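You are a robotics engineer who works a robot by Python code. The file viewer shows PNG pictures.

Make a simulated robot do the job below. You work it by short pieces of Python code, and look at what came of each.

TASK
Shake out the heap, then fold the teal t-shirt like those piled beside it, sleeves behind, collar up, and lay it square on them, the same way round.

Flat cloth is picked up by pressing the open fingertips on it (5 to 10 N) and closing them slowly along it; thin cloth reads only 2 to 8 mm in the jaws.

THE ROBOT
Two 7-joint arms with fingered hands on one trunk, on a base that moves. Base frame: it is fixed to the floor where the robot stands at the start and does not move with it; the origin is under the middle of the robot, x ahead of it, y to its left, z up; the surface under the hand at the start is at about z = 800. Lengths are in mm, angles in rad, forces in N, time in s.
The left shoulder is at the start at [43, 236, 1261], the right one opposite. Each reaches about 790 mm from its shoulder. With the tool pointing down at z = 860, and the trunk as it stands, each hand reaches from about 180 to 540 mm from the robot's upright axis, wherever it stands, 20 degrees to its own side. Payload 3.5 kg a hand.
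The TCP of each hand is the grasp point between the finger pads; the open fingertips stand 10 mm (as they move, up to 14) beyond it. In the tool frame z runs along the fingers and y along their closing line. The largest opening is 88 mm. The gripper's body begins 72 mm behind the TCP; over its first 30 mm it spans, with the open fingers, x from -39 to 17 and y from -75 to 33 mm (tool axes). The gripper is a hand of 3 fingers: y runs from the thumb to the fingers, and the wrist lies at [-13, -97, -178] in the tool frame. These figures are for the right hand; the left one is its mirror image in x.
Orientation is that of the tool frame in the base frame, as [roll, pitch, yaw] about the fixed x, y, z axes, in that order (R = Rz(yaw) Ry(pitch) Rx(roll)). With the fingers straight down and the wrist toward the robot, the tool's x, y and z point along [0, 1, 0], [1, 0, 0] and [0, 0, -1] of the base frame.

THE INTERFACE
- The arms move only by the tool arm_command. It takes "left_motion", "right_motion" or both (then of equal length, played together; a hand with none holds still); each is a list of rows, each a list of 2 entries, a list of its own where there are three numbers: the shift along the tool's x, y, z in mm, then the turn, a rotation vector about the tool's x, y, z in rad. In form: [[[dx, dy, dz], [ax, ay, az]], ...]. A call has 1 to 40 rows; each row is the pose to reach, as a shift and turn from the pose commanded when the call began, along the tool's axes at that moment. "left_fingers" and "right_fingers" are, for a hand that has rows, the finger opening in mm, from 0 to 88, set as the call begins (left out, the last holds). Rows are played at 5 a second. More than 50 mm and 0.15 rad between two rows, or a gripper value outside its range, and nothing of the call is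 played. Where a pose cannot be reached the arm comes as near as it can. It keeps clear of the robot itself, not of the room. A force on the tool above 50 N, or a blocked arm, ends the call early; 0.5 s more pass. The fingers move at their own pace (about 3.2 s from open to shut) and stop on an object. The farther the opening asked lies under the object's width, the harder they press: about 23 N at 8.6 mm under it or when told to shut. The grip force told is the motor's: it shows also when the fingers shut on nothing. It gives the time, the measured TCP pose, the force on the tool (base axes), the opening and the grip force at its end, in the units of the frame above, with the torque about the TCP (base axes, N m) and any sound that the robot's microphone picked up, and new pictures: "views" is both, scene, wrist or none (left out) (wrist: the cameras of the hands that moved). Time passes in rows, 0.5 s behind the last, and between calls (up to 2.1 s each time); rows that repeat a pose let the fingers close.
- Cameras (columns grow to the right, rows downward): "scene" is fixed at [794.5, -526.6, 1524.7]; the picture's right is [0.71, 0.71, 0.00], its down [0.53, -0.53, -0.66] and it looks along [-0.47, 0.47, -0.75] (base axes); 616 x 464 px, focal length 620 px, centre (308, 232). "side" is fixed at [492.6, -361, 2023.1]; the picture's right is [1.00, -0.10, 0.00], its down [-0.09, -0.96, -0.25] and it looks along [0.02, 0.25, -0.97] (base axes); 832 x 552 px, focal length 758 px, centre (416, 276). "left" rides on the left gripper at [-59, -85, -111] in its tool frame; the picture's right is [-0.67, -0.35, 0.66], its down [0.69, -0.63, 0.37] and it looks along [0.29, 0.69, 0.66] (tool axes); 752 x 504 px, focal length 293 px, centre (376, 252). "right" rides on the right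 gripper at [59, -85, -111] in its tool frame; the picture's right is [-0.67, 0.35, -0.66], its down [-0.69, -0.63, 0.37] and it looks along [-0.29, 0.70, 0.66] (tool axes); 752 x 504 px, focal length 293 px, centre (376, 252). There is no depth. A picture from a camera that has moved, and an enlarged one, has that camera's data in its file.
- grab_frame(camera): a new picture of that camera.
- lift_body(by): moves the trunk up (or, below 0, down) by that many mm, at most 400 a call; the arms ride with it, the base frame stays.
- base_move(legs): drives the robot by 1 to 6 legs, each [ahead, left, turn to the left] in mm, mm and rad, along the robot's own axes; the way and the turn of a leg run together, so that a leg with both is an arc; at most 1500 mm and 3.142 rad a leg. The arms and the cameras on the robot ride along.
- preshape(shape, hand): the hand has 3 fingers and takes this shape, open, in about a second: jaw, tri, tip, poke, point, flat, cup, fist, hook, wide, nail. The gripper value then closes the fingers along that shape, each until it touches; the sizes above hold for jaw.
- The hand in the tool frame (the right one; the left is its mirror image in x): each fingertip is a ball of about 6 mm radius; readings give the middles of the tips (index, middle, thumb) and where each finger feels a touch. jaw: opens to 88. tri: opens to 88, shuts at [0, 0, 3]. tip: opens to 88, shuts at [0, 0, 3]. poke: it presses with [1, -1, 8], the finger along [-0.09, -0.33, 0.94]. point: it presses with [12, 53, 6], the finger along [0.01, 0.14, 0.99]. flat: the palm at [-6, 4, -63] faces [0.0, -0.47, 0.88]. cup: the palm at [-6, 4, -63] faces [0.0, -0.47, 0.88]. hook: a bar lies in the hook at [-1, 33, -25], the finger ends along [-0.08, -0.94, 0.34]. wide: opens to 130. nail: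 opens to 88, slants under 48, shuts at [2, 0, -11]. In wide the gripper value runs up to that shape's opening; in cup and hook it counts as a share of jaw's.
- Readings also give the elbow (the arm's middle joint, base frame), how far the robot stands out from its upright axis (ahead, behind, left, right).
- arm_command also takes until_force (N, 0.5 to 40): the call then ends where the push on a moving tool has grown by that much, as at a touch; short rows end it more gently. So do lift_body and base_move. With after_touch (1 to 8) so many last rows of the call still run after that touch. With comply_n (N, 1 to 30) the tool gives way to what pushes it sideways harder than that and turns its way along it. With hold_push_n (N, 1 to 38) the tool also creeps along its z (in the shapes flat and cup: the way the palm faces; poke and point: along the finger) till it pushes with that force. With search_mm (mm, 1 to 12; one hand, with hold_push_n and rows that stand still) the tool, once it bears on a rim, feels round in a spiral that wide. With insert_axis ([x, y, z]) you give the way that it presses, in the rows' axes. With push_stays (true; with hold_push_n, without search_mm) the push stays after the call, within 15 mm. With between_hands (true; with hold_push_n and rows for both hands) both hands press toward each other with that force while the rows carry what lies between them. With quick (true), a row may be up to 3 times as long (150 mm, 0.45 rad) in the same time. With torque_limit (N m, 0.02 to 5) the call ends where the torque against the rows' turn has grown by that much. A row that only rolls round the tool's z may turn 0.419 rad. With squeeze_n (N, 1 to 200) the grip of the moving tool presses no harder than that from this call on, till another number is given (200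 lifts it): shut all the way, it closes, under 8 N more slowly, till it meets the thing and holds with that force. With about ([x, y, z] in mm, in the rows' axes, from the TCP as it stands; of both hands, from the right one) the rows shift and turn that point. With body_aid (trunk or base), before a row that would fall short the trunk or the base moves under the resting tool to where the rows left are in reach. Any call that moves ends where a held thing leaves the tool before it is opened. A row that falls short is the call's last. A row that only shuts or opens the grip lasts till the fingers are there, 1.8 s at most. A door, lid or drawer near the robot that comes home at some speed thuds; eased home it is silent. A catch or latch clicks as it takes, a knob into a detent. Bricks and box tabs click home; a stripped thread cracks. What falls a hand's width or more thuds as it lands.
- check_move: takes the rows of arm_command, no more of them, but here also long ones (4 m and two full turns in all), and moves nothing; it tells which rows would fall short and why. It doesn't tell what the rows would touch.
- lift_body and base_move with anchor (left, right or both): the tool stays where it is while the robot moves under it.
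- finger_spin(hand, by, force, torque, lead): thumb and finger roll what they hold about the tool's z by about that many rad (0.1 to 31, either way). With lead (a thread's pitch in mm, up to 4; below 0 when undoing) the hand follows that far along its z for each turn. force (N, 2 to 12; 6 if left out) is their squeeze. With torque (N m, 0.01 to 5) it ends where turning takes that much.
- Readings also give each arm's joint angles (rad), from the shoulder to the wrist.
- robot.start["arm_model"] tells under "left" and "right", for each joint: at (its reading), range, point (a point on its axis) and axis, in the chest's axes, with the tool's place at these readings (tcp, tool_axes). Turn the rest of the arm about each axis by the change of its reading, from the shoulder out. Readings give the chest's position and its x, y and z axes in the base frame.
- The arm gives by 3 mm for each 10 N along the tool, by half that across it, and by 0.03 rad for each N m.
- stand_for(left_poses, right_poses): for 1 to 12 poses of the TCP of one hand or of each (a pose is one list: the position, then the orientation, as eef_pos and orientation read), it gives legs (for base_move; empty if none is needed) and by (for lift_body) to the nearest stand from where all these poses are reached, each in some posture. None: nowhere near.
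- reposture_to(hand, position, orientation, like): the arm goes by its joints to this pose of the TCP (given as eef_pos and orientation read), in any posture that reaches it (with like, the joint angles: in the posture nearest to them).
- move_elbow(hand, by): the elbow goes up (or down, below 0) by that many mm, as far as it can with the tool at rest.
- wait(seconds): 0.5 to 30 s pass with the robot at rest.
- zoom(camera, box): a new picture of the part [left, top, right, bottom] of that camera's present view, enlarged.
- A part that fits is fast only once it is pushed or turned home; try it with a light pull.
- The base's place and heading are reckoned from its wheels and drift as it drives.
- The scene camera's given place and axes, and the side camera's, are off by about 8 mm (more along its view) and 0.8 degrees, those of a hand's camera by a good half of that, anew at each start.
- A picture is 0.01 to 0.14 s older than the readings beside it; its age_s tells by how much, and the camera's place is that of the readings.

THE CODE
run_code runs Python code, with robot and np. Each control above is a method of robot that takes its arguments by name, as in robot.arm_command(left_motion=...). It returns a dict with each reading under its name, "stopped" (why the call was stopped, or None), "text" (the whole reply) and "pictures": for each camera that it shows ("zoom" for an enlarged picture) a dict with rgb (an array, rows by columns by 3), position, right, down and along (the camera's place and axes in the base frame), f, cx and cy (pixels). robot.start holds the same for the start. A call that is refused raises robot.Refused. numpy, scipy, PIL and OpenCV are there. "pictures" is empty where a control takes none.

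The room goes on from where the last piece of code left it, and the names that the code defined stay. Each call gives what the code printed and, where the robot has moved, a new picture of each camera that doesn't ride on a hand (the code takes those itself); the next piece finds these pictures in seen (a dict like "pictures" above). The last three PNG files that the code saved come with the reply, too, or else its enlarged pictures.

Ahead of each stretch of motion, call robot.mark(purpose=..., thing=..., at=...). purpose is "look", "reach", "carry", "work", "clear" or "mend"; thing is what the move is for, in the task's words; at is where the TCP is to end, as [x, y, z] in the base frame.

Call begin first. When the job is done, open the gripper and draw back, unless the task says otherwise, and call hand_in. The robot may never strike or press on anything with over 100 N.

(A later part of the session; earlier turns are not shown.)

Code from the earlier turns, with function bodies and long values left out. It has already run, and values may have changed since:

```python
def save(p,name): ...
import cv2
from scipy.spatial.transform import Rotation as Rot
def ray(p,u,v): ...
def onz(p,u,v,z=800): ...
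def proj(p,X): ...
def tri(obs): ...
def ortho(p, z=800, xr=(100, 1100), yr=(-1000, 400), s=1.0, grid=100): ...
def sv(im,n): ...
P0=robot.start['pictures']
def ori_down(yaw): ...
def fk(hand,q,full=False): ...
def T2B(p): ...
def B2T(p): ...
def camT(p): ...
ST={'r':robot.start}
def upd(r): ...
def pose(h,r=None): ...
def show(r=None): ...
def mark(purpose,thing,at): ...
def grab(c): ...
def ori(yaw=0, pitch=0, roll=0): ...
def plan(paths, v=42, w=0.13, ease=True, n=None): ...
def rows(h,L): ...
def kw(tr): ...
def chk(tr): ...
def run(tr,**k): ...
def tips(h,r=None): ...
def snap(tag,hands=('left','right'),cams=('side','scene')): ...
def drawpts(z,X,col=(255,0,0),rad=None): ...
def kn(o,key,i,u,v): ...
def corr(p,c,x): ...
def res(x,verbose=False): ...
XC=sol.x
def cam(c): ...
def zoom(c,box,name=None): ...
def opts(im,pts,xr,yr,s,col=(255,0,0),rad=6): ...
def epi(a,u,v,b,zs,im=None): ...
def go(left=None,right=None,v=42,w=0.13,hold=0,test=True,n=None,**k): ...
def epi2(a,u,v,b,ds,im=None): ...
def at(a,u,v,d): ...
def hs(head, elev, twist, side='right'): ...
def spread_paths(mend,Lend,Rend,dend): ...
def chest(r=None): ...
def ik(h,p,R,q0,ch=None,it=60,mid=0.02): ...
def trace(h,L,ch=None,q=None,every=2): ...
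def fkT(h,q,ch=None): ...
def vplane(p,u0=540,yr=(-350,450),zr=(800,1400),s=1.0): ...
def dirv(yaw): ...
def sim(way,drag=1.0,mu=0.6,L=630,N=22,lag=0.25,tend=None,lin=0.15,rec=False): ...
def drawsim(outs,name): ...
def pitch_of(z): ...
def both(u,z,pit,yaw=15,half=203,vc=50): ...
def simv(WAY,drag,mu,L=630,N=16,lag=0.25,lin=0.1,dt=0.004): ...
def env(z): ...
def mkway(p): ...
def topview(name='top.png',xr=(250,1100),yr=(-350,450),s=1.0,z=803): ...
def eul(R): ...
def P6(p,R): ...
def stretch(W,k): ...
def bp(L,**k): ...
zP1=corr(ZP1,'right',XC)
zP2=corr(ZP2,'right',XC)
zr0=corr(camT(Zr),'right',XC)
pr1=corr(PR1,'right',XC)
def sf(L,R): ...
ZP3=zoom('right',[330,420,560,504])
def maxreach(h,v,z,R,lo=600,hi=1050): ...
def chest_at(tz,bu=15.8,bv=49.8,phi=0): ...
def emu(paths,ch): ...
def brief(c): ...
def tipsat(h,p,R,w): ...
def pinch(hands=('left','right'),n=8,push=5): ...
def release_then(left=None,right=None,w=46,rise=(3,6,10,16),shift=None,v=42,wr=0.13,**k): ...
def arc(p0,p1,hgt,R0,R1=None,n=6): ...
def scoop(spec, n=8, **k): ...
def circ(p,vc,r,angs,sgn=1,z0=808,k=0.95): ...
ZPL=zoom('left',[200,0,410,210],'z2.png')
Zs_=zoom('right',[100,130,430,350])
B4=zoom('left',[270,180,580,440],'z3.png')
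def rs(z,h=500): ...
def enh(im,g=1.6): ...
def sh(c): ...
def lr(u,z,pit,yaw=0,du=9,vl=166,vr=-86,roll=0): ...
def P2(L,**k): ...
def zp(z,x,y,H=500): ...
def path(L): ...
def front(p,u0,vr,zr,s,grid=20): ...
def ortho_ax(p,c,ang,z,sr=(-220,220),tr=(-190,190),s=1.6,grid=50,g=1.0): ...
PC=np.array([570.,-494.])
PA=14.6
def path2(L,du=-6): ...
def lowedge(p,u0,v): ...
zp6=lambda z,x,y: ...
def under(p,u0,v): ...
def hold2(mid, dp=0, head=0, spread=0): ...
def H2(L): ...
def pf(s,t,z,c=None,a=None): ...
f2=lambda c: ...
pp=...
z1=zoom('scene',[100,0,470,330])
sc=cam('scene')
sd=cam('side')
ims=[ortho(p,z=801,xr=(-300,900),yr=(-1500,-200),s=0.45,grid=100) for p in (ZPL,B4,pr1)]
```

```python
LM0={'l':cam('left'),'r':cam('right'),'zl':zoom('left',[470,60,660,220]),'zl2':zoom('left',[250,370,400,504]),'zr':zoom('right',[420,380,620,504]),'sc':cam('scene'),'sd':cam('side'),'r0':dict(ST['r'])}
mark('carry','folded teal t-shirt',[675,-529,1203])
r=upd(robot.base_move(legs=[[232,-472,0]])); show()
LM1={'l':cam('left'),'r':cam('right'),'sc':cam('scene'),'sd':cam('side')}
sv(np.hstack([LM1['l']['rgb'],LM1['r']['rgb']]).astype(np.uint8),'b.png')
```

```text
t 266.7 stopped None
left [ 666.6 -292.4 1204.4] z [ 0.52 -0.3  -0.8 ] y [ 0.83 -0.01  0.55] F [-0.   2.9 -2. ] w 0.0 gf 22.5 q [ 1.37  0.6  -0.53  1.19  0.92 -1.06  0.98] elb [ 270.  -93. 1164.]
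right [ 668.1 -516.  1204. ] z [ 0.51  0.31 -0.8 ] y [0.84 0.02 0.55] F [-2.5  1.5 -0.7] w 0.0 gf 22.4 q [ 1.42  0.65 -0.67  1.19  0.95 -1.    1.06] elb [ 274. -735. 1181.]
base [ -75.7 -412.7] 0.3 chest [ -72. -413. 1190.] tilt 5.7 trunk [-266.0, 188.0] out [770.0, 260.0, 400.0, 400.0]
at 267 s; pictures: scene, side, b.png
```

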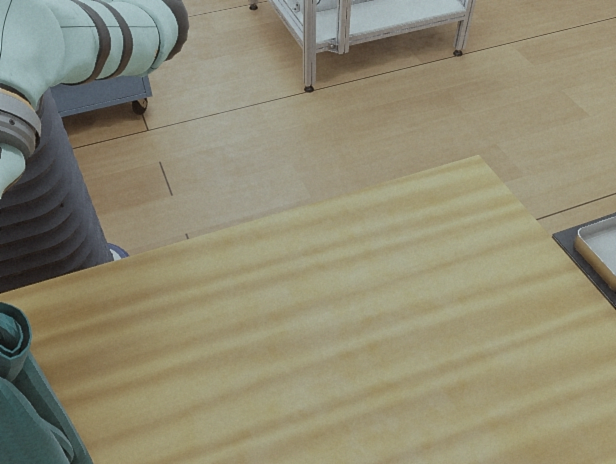

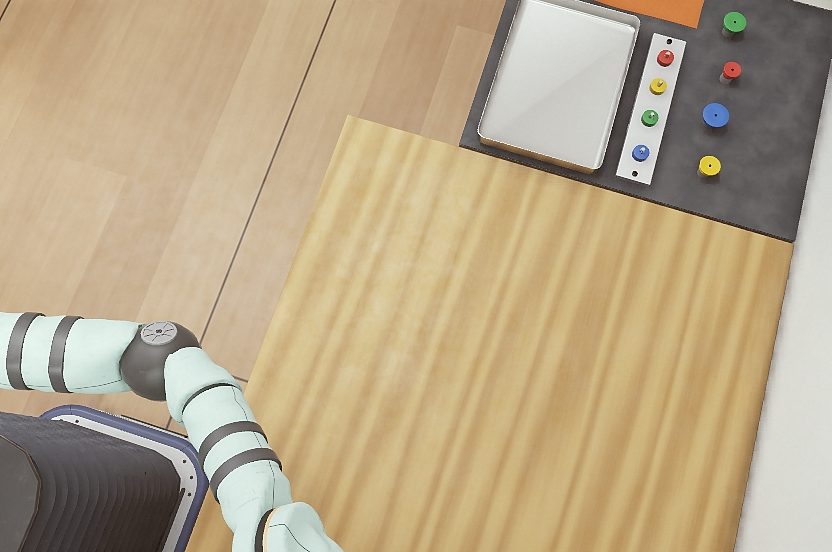

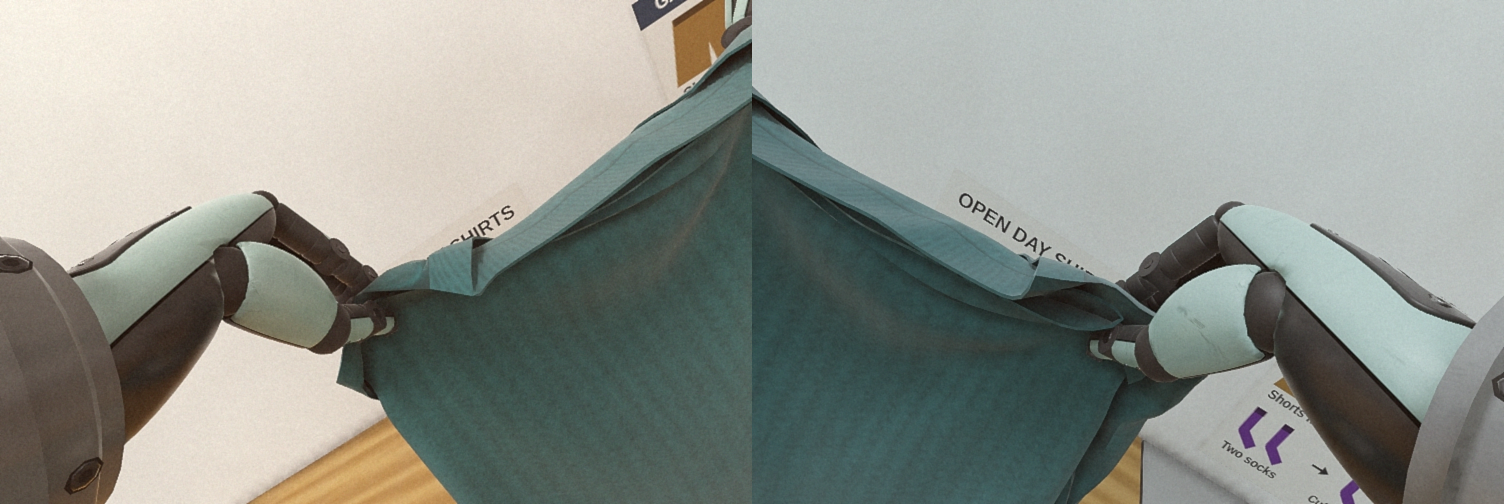

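```python
zl1=zoom('left',[420,170,540,270]); zr1=zoom('right',[180,160,360,290])
def wall(p,u0,vr=(-480,-130),zr=(1000,1160),s=2.6):
    vs=np.arange(vr[1],vr[0],-1/s); zs=np.arange(zr[1],zr[0],-1/s); V,Z=np.meshgrid(vs,zs)
    uv,w=proj(p,np.stack([np.full_like(V,u0),V,Z],-1)); uv[w<=1]=-10
    im=np.ascontiguousarray(cv2.remap(np.asarray(p['rgb']).astype(np.uint8),uv[...,0].astype(np.float32),uv[...,1].astype(np.float32),cv2.INTER_CUBIC))
    for v in range(-450,-130,50): c=int((vr[1]-v)*s); cv2.line(im,(c,0),(c,im.shape[0]),(255,0,0),1); cv2.putText(im,str(v),(c+2,12),0,0.4,(255,0,0),1)
    for z in range(1000,1160,25): r_=int((zr[1]-z)*s); cv2.line(im,(0,r_),(im.shape[1],r_),(255,120,120),1); cv2.putText(im,str(z),(2,r_-2),0,0.4,(255,0,0),1)
    return im
sv(np.vstack([np.hstack([wall(pr1,1090),wall(LM0['zl'],1090)]),np.hstack([wall(zl1,1090),wall(zr1,1090)])]),'a.png')
for nm,p,pts in (('l1',LM1['l'],[(250,503),(385,419)]),('r1',LM1['r'],[(1140-752,441),(1143-752,500)]),('r0',LM0['r'],[(1272-752,452),(1190-752,405)]),('l0',LM0['l'],[(364,397),(378,403)])):
    print(nm,[onz(p,a,b,801).round() for a,b in pts])
```

```text
l1 [array([1078.,  285.,  801.]), array([1081.,  -88.,  801.])]
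r1 [array([1076., -783.,  801.]), array([ 956., -793.,  801.])]
r0 [array([1095., -817.,  801.]), array([1078., -501.,  801.])]
l0 [array([969., 423., 801.]), array([918., 384., 801.])]
at 268 s; pictures: a.png
```

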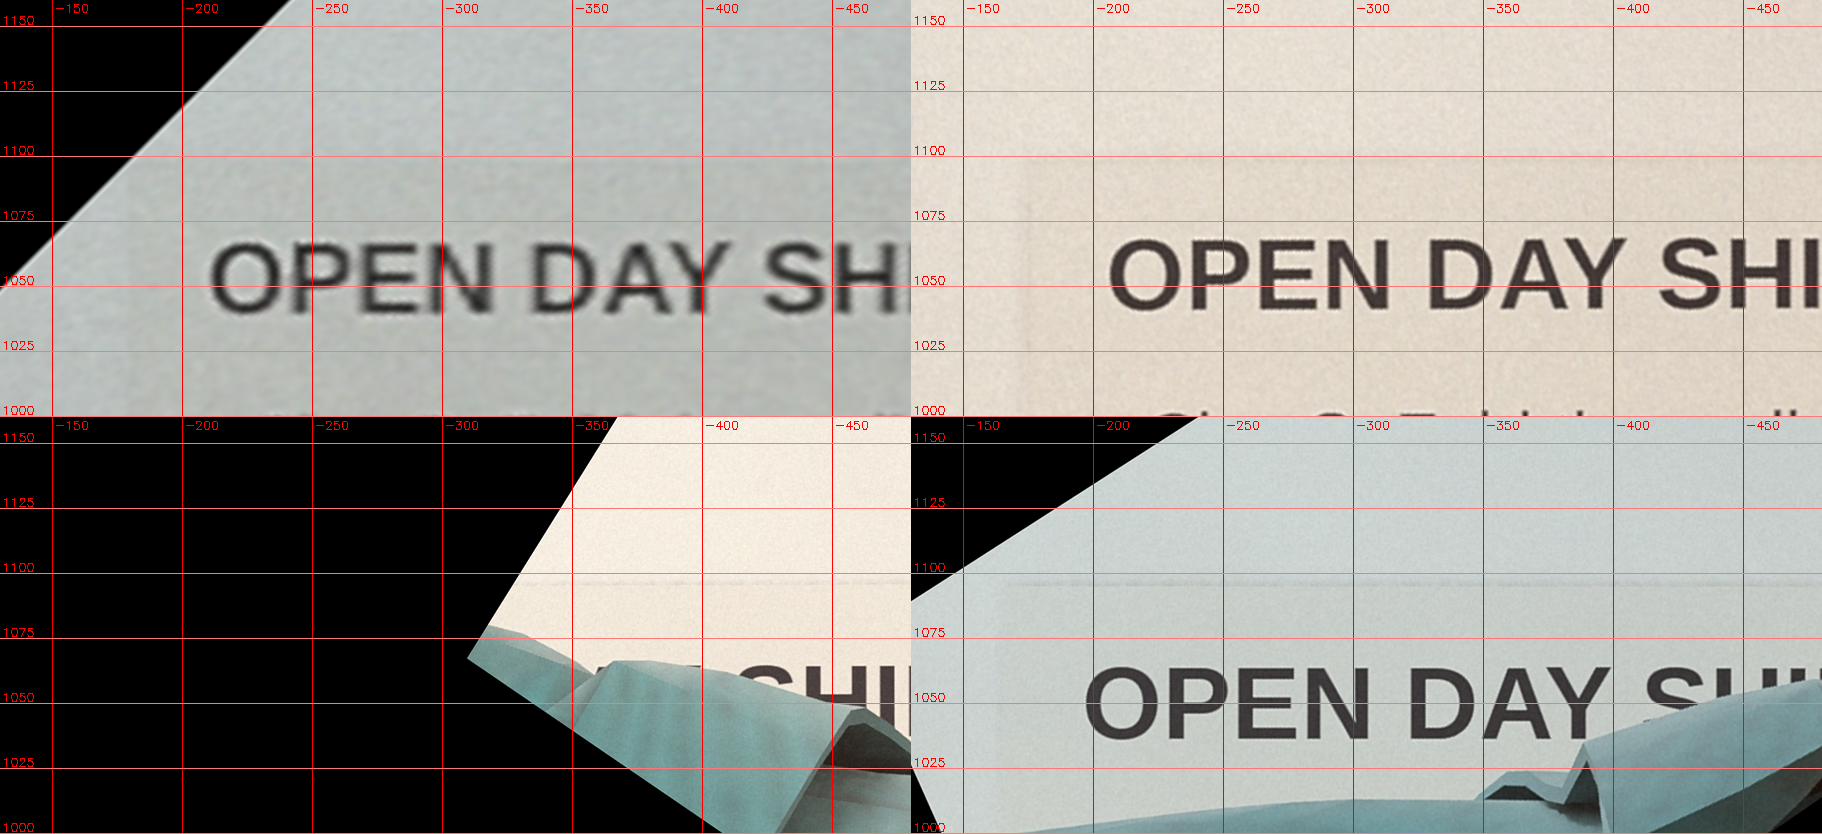

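```python
E=B2T(ST['r']['left_elbow']) if 'left_elbow' in ST['r'] else None
print([k for k in ST['r'] if 'elb' in k],E)
ze=zoom('side',[100,305,220,415]); zc=zoom('scene',[110,0,220,90])
a=drawpts(ze,[E],rad=3); 
for rad in (44,48): a=drawpts({**ze,'rgb':a},[E],rad=int(ze['f']*rad/proj(ze,E)[1]))
b=drawpts(zc,[E],rad=3)
for rad in (44,48): b=drawpts({**zc,'rgb':b},[E],rad=int(zc['f']*rad/proj(zc,E)[1]))
sv(np.hstack([rs({'rgb':a},552),rs({'rgb':b},552)]),'a.png')
print('px per mm',ze['f']/proj(ze,E)[1],proj(ze,np.array([E,E+[10,0,0],E+[0,10,0]]))[0].round(1))
zw=zoom('scene',[0,60,110,220]); zh=zoom('scene',[0,280,140,464])
sv(np.hstack([rs(zw,520),rs(zh,520)]),'b.png')
```

```text
['left_elbow', 'right_elbow'] [ 269.98481271  -92.61317889 1164.        ]
px per mm 4.367375637805069 [[399.  227.6]
 [439.5 240.6]
 [415.8 186.4]]
at 268 s; pictures: a.png, b.png
```

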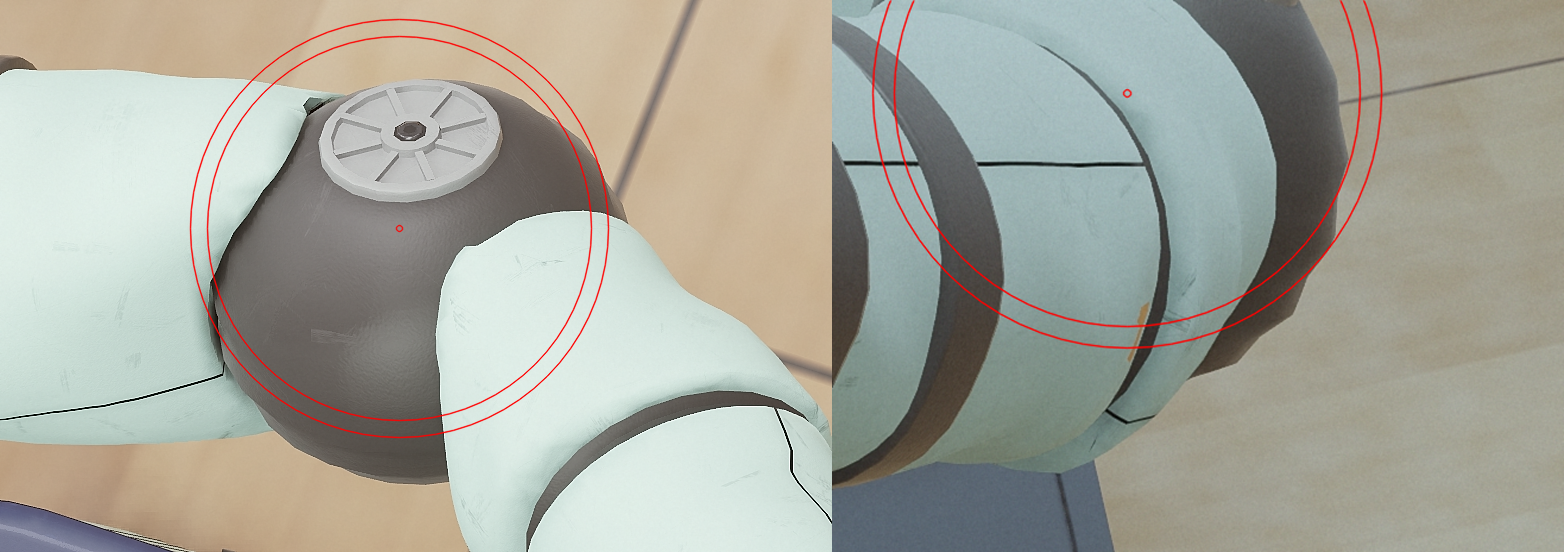

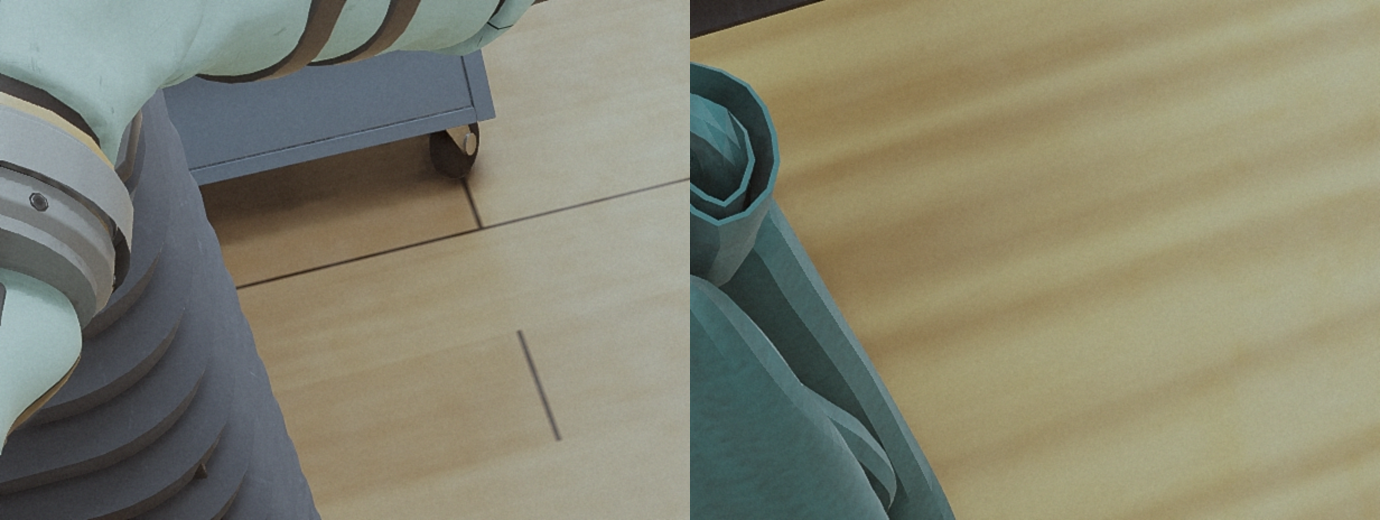

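```python
sd=cam('side')
for e,px,dr in [((441,429,971),(433,84),0),((146,367,929),(241,81),-4),((154,332,933),(236,100),-4),((480,268,969),(423,187),0),((415,438,987),(417,70),0)]:
    print(e,(onz(sd,*px,e[2])-e-np.array([dr,0,0])).round(1))
zb=zoom('left',[240,400,400,504]); zk=zoom('right',[350,400,450,504])
a=ortho(zb,z=801,xr=(980,1140),yr=(-100,250),s=2.5,grid=20); b=ortho(zk,z=801,xr=(980,1140),yr=(-900,-700),s=2.5,grid=20)
c=ortho(sd,z=801,xr=(980,1140),yr=(-100,250),s=2.5,grid=20); d=ortho(ZP3,z=801,xr=(980,1140),yr=(-900,-700),s=2.5,grid=20)
sv(np.vstack([np.hstack([a,b]),np.hstack([c,d])]),'a.png')
```

```text
(441, 429, 971) [3.2 2.9 0. ]
(146, 367, 929) [-0.6 -0.2  0. ]
(154, 332, 933) [-2.5 -0.9  0. ]
(480, 268, 969) [ 0.1 -2.6  0. ]
(415, 438, 987) [1.1 0.7 0. ]
at 268 s; pictures: a.png
```

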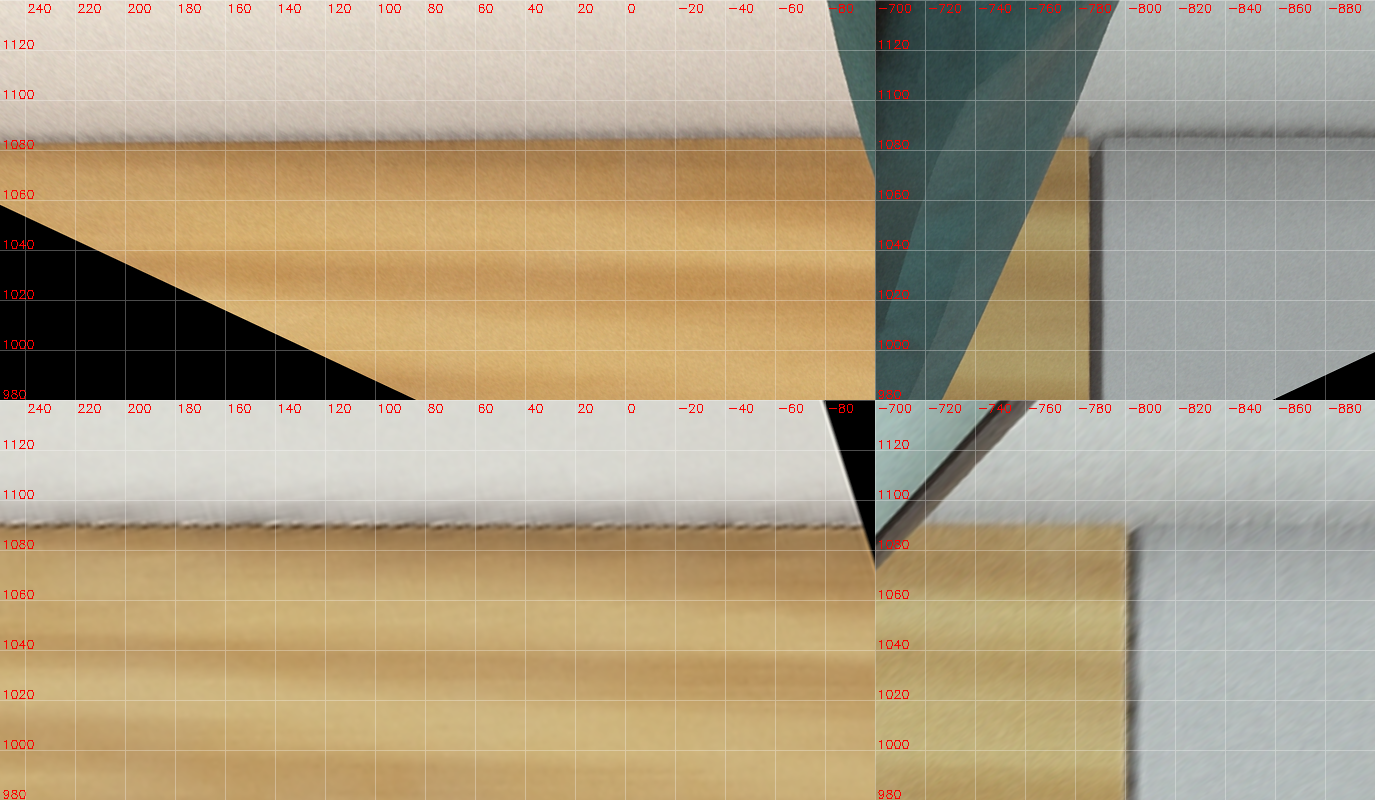

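```python
PC2=np.array([564.,-482.]); PA2=14.9
pq=lambda s,t,z:pf(s,t,z,PC2,PA2)
mark('carry','folded teal t-shirt',hold2(pq(-138,13,872),33,PA2)[1][0])
go(**H2([(pq(121,20,1165),55,PA2),(pq(123,20,1140),55,PA2)]),v=14,w=0.05)
z1=zoom('scene',[0,280,200,464]); save(z1,'c.png')
L=[(pq(112,20,1126),54,PA2),(pq(80,19,1105),51,PA2),(pq(36,18,1073),47,PA2),(pq(-28,16,1021),42,PA2),(pq(-77,15,966),38,PA2),(pq(-108,14,922),35,PA2)]
go(**H2(L),v=20,w=0.08)
sv(enh(np.hstack([cam('left')['rgb'],cam('right')['rgb']]),1.2),'b.png')
z1=zoom('scene',[0,280,200,464]); save(z1,'a.png')
```

```text
t 270.3 stopped None
left [ 648.6 -322.6 1140.6] z [ 0.58 -0.17 -0.8 ] y [0.81 0.2  0.55] F [ 1.1 -0.1 -1.6] w 0.0 gf 22.6 q [ 1.25  0.46 -0.57  1.34  0.51 -1.31  1.45] elb [ 266. -122. 1113.]
right [ 705.  -538.  1139.7] z [ 0.42  0.43 -0.8 ] y [0.81 0.23 0.55] F [-1.3  0.5 -1. ] w 0.0 gf 22.8 q [ 1.41  0.55 -0.57  0.74  1.52 -0.73  0.08] elb [ 279. -710. 1168.]
base [ -75.8 -412.5] 0.3 chest [ -72. -413. 1190.] tilt 5.7 trunk [-266.0, 188.0] out [810.0, 260.0, 360.0, 370.0]
t 275.5 stopped None
left [ 426.8 -389.   921.6] z [ 0.82 -0.1  -0.57] y [0.58 0.14 0.8 ] F [ 0.9 -0.6 -1.6] w 0.0 gf 22.8 q [ 0.56  0.37 -1.07  1.83 -0.55 -1.5   2.08] elb [ 121. -103.  936.]
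right [ 485.7 -604.8  921.5] z [ 0.65  0.5  -0.57] y [0.58 0.17 0.8 ] F [-3.1  1.4 -0.4] w 0.0 gf 23.1 q [ 0.31  0.76 -0.45  1.71  0.66  0.05  0.27] elb [  61. -843.  972.]
base [ -75.8 -412.5] 0.3 chest [ -75. -413. 1190.] tilt 5.6 trunk [-266.0, 188.0] out [580.0, 260.0, 370.0, 510.0]
at 276 s; pictures: scene, side, c.png, b.png, a.png
```

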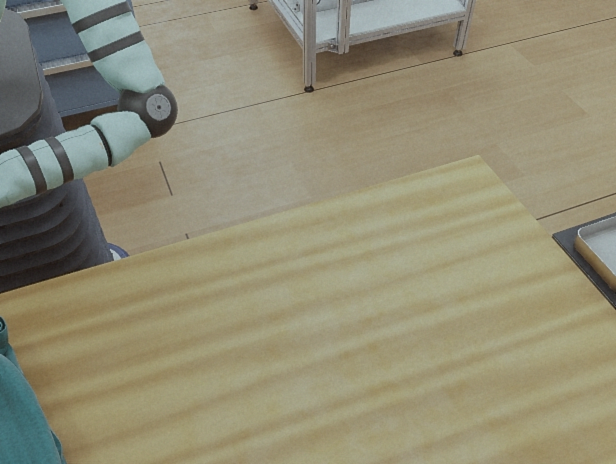

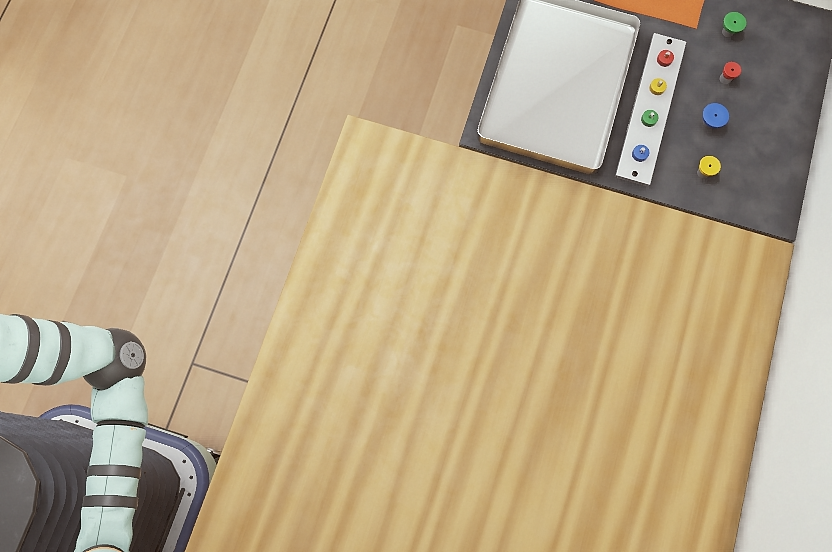

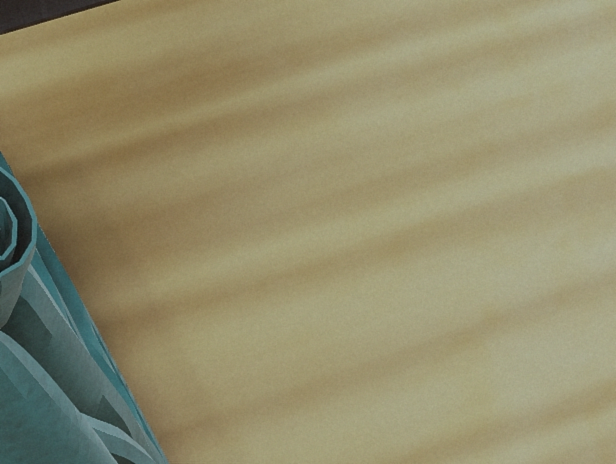

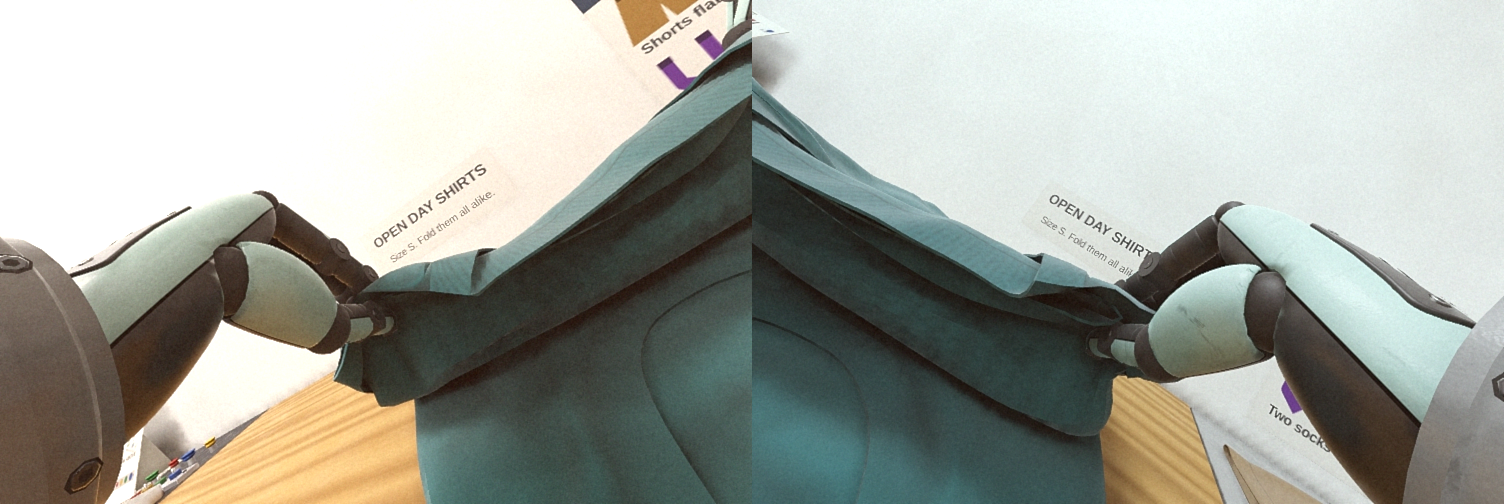

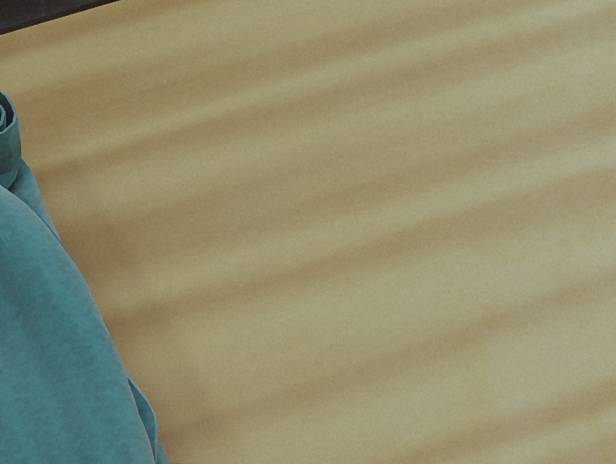

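```python
cl=cam('left'); cr=cam('right')
print([np.round(Rot.from_euler('z',-PA2,degrees=True).apply(np.r_[c['position'][:2]-PC2,c['position'][2]]),1) for c in (cl,cr)])
zl=zoom('left',[320,230,752,504]); zr=zoom('right',[0,250,432,504])
a=ortho_ax(zl,PC2,PA2,852,sr=(-220,60),tr=(-180,200),s=2.3,grid=20,g=1.9); b=ortho_ax(zr,PC2,PA2,852,sr=(-220,60),tr=(-180,200),s=2.3,grid=20,g=1.9)
sv(np.hstack([a,b]),'a.png')
zs=zoom('scene',[0,300,120,464])
sv(np.hstack([ortho_ax(zs,PC,PA,860,sr=(-160,100),tr=(60,220),s=3,grid=20,g=1.5),ortho_ax(corr(camT(P0['scene']),'scene',XC),PC,PA,853,sr=(-160,100),tr=(60,220),s=3,grid=20,g=1.5)]),'b.png')
```

```text
[array([-262.2,  101.4,  923.2]), array([-252.7,  -77.2,  933.7])]
at 279 s; pictures: a.png, b.png
```

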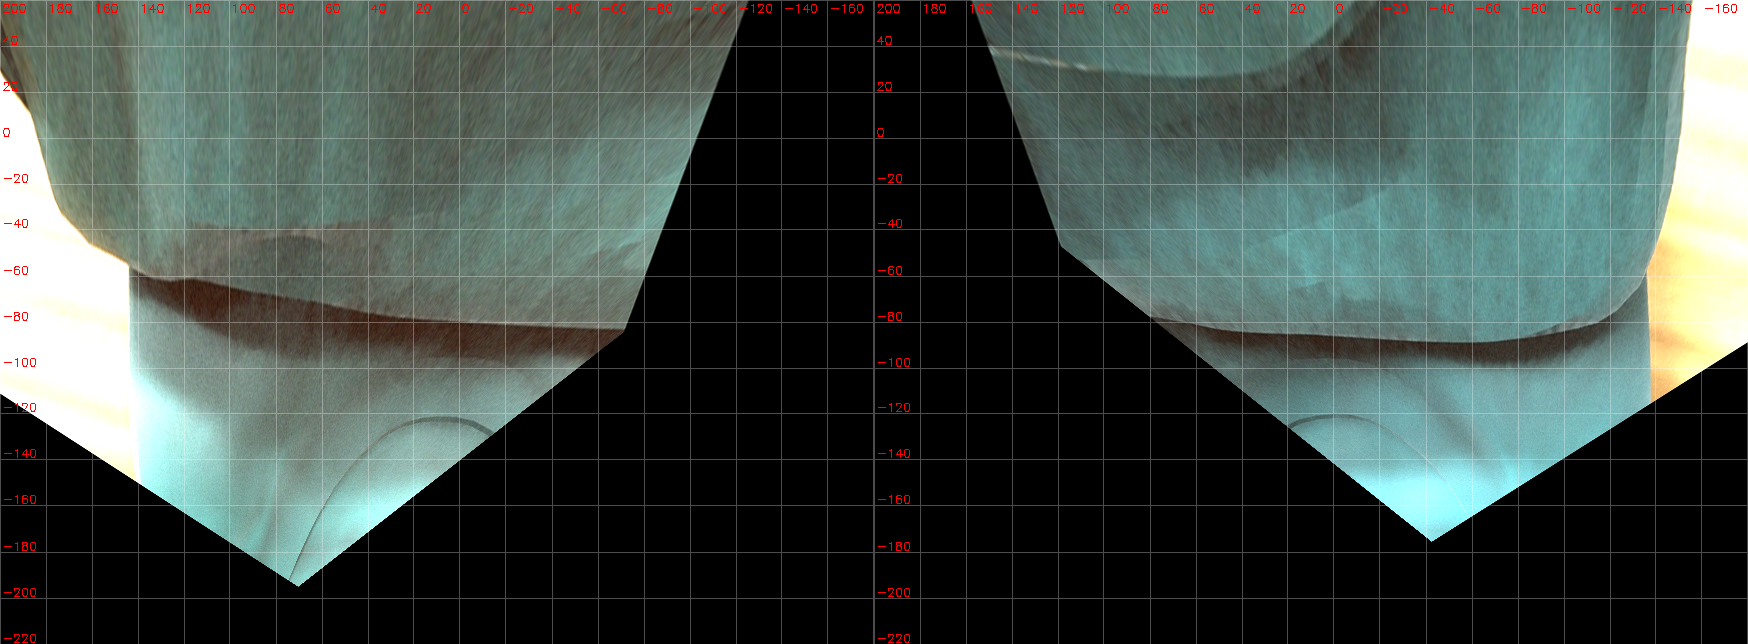

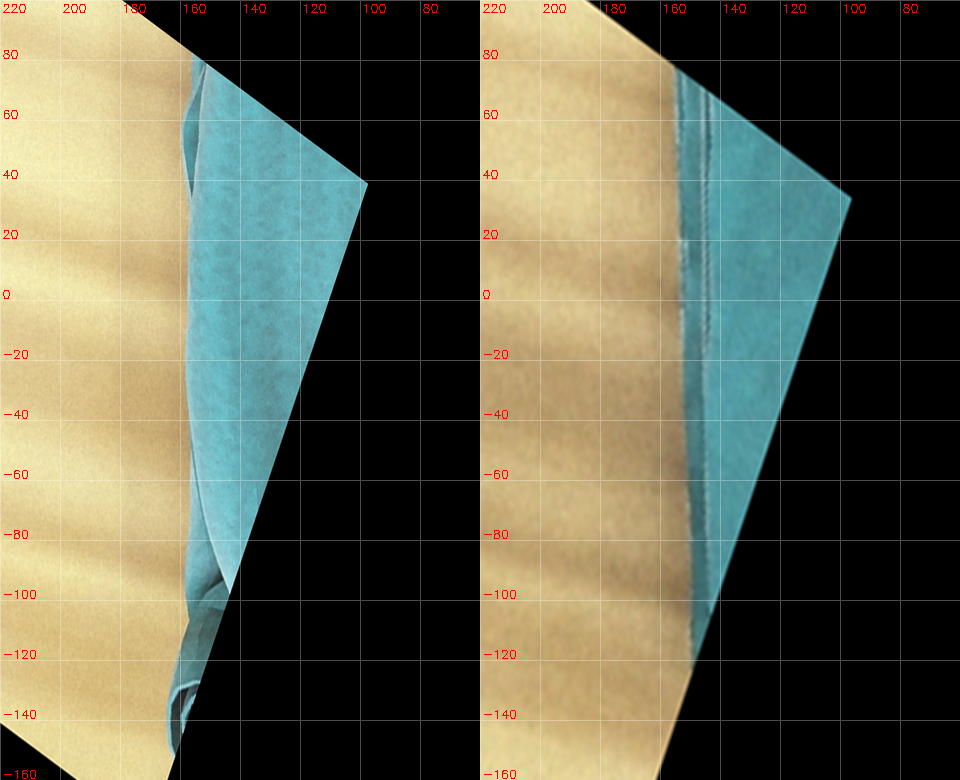

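```python
L=[(pq(-127,14,898),33,PA2),(pq(-140,15,882),31,PA2),(pq(-146,15,874),30,PA2)]
go(**H2(L),v=11,w=0.05,hold=1)
cl=cam('left'); cr=cam('right')
sv(enh(np.hstack([cl['rgb'],cr['rgb']]),1.4),'b.png')
zs=zoom('scene',[0,280,130,464])
sv(ortho_ax(zs,PC,PA,865,sr=(-180,100),tr=(60,220),s=2.6,grid=20,g=1.5),'a.png')
```

```text
t 283.4 stopped None
left [ 390.1 -396.5  874.8] z [ 0.86 -0.09 -0.5 ] y [0.51 0.12 0.85] F [-0.4  2.3  1. ] w 0.0 gf 22.6 q [ 0.48  0.33 -1.19  1.7  -0.78 -1.54  2.26] elb [  94. -110.  921.]
right [ 447.  -613.3  875.9] z [ 0.7   0.51 -0.5 ] y [0.51 0.15 0.85] F [-2.5  2.   4. ] w 0.0 gf 23.4 q [ 0.2   0.74 -0.51  1.64  0.52  0.36  0.16] elb [  28. -843.  960.]
base [ -75.8 -412.5] 0.3 chest [ -76. -413. 1190.] tilt 5.5 trunk [-266.0, 188.0] out [540.0, 260.0, 360.0, 510.0]
at 284 s; pictures: scene, side, b.png, a.png
```

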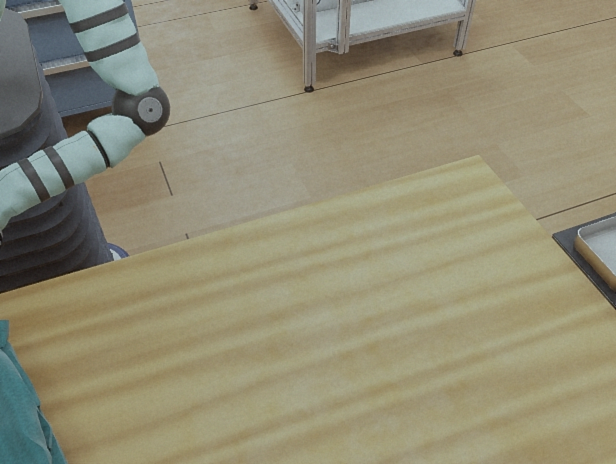

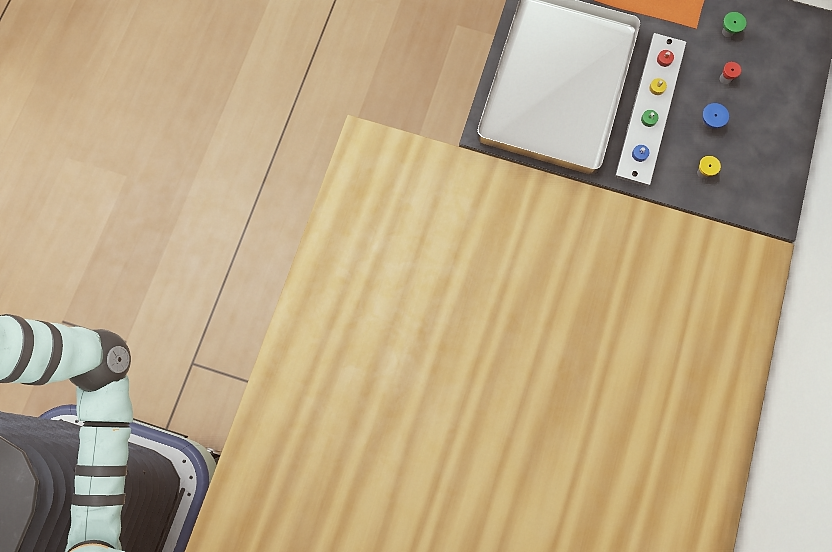

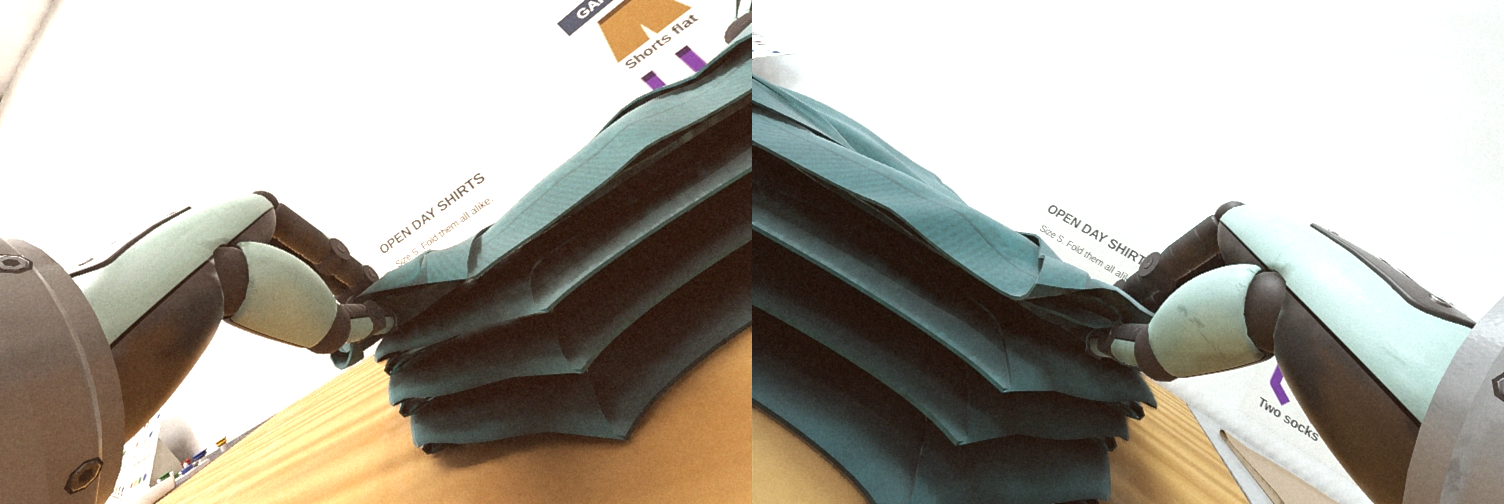

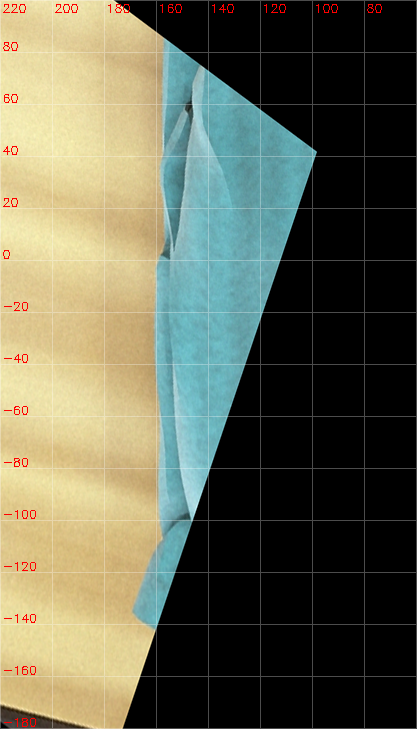

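```python
pl,Rl=pose('left'); pr,Rr=pose('right')
e1=np.array([np.cos(np.radians(PA2)),np.sin(np.radians(PA2)),0]); e2=np.array([-e1[1],e1[0],0]); ez=np.array([0,0,1.])
steps=[(0,0,3),(1,0,6),(3,1,9),(8,3,12),(18,7,14),(32,13,16),(46,20,20)]
tr={'left':[(pl-d*e1+o*e2+z*ez,Rl) for d,o,z in steps],'right':[(pr-d*e1-o*e2+z*ez,Rr) for d,o,z in steps]}
print(f2(chk(tr)))
for pit,sv_,zz in [(5,-170,1060),(0,-150,1080),(10,-200,1050)]:
    fin={'left':[(pq(-205,185,950),ori(PA2-20,40)),(pq(sv_,255,zz),ori(PA2-30,pit))],'right':[(pq(-205,-160,950),ori(PA2+20,40)),(pq(sv_,-220,zz),ori(PA2+30,pit))]}
    print(pit,f2(chk({h:tr[h][-1:]+fin[h] for h in tr})))
mark('clear','folded teal t-shirt',pq(-170,-220,1060))
run(tr,left_fingers=30,right_fingers=30); show()
sv(enh(np.hstack([cam('left')['rgb'],cam('right')['rgb']]),1.4),'b.png')
```

```text
ok
5 l:3 (23*)
0 ok
10 l:3 (79*)
t 288.0 stopped None
left [ 341.  -388.8  894.2] z [ 0.86 -0.09 -0.5 ] y [0.51 0.12 0.85] F [ 0.1  2.5 -0.8] w 31.8 gf 0.0 q [ 0.4   0.38 -1.23  1.9  -0.79 -1.62  2.18] elb [ 67. -93. 913.]
right [ 408.  -644.1  894.1] z [ 0.7   0.51 -0.51] y [0.51 0.15 0.85] F [-3.   0.6 -1.2] w 31.0 gf 0.0 q [ 0.05  0.86 -0.43  1.8   0.54  0.35  0.18] elb [ -12. -871.  979.]
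base [ -75.8 -412.5] 0.3 chest [ -76. -414. 1190.] tilt 5.5 trunk [-266.0, 188.0] out [510.0, 260.0, 380.0, 540.0]
at 288 s; pictures: scene, side, b.png
```

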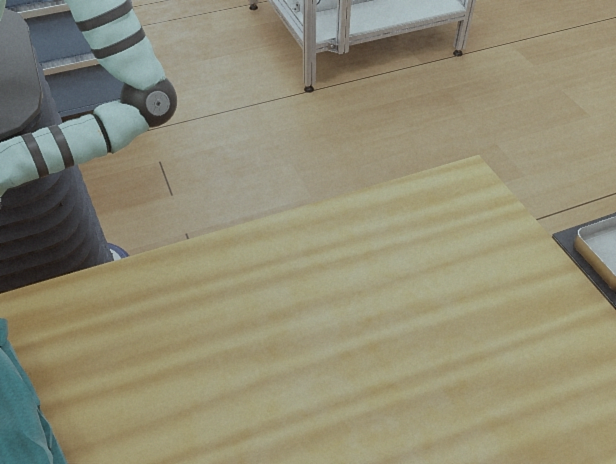

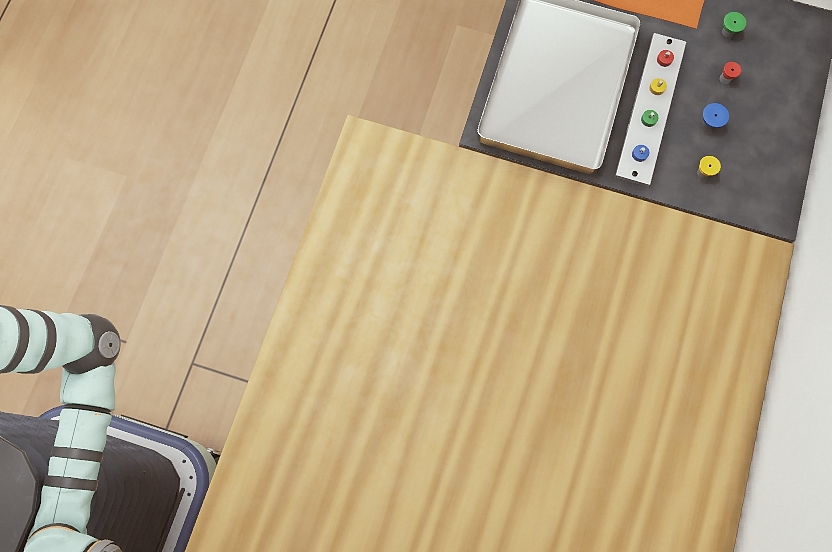

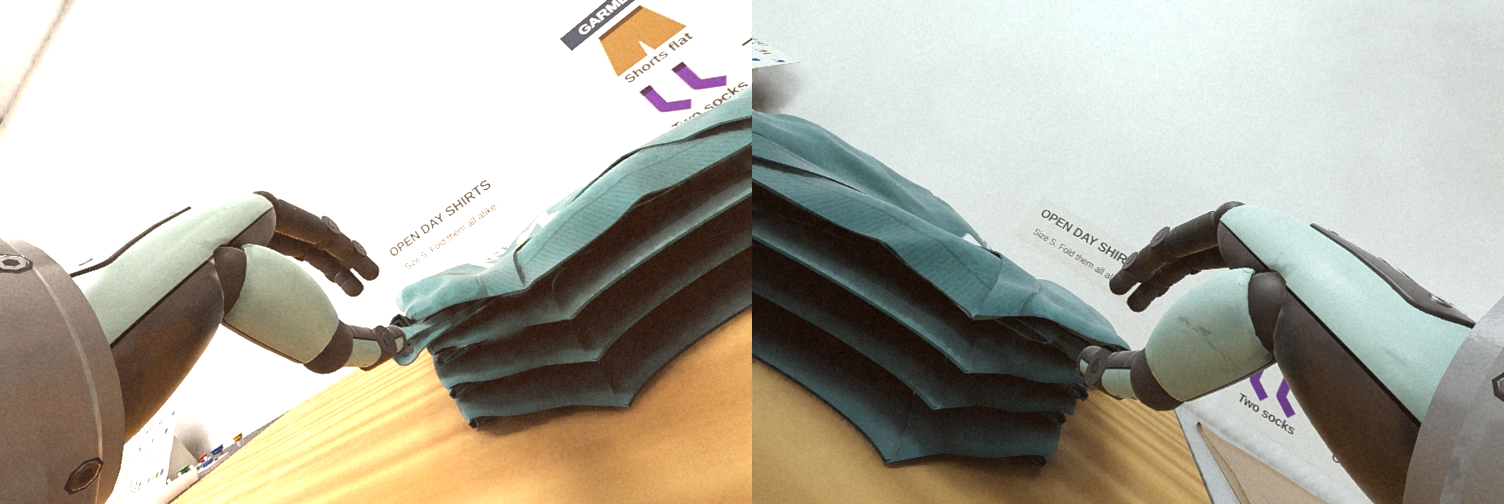

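```python
clA,crA=cam('left'),cam('right')
fin={'left':[(pq(-200,190,960),ori(PA2-22,40)),(pq(-150,255,1080),ori(PA2-30,0))],'right':[(pq(-200,-165,960),ori(PA2+22,40)),(pq(-150,-220,1080),ori(PA2+30,0))]}
go(**fin,left_fingers=60,right_fingers=60)
cl=cam('left'); cr=cam('right')
sv(np.hstack([cl['rgb'],cr['rgb']]).astype(np.uint8),'b.png')
zl=zoom('left',[376,30,752,400]); zr=zoom('right',[0,30,376,400])
sv(np.hstack([ortho_ax(p,PC2,PA2,872,sr=(-240,230),tr=(-210,210),s=1.9,grid=50,g=1.25) for p in (cl,cr)]),'a.png')
```

```text
Traceback (most recent call last):
  File "code160", line 3, in <module>
    go(**fin,left_fingers=60,right_fingers=60)
    ~~^^^^^^^^^^^^^^^^^^^^^^^^^^^^^^^^^^^^^^^^
  File "code27", line 7, in go
    if 'fall short' in c: raise RuntimeError('NOT MOVED: '+c)
                          ^^^^^^^^^^^^^^^^^^^^^^^^^^^^^^^^^^^
RuntimeError: NOT MOVED: left hand would fall short: row 6, 7, 8, 9, 10 (row 6: the arm would meet the robot's body; short by 5.0 mm and 0.017 rad; another posture of the arm reaches the last pose; with body_aid the robot looks for a place from which the rows are in reach)
at 288 s; pictures: scene, side
```

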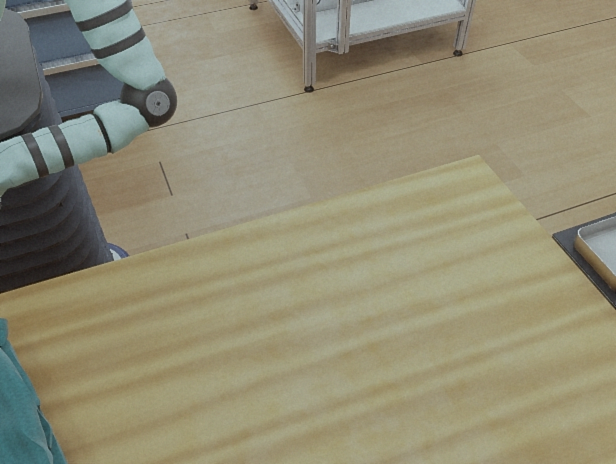

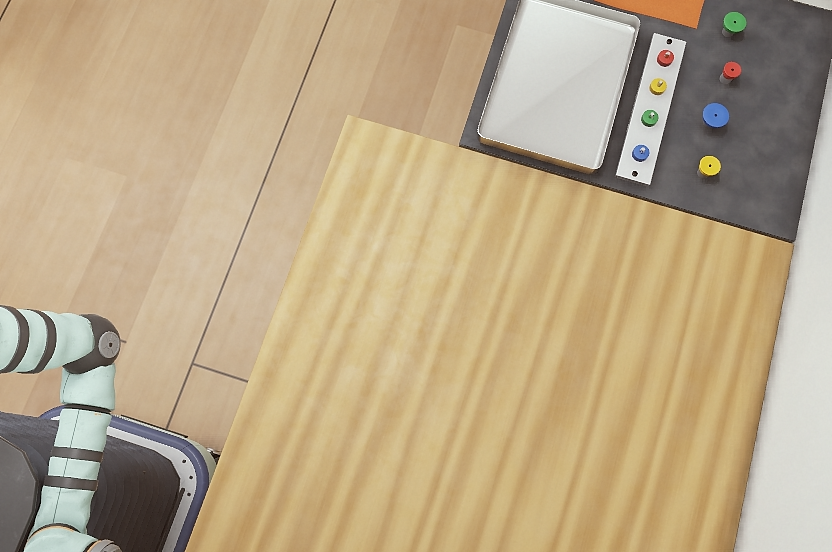

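```python
opts_=[([(-185,200,955,-22,52),(-60,290,1080,-45,0)]),([(-180,200,955,-24,52),(-30,290,1080,-50,0)]),([(-180,200,955,-24,52),(-30,300,1060,-50,8)])]
for o in opts_:
    fin={'left':[(pq(s,t,z),ori(PA2+y,p)) for s,t,z,y,p in o],'right':[(pq(-195,-170,960),ori(PA2+22,45)),(pq(-130,-235,1080),ori(PA2+32,0))]}
    c=chk(plan(fin)); print(f2(c))
    if 'short' not in c: break
go(**fin,left_fingers=60,right_fingers=60)
cl=cam('left'); cr=cam('right')
sv(np.hstack([cl['rgb'],cr['rgb']]).astype(np.uint8),'b.png')
sv(np.hstack([ortho_ax(p,PC2,PA2,872,sr=(-240,230),tr=(-210,210),s=1.9,grid=50,g=1.25) for p in (cl,cr)]),'a.png')
```

```text
l:6, 7 (20*)
ok
t 290.8 stopped None
left [ 460.6 -209.7 1080.2] z [-0. -0. -1.] y [ 0.82 -0.58 -0.  ] F [ 1.3  1.  -0.9] w 58.1 gf 0.0 q [ 1.1   1.06 -0.59  1.79  1.8  -1.59  0.7 ] elb [ 189.   38. 1155.]
right [ 498.2 -742.9 1081.1] z [ 0.01 -0.   -1.  ] y [0.69 0.73 0.  ] F [-0.9  0.1 -1.3] w 58.7 gf 0.1 q [ 2.07  1.33 -2.21  1.39 -0.73  0.88  2.02] elb [ 161. -857. 1336.]
base [ -75.8 -412.5] 0.3 chest [ -74. -413. 1191.] tilt 5.6 trunk [-266.0, 188.0] out [630.0, 260.0, 520.0, 520.0]
at 291 s; pictures: scene, side, b.png, a.png
```

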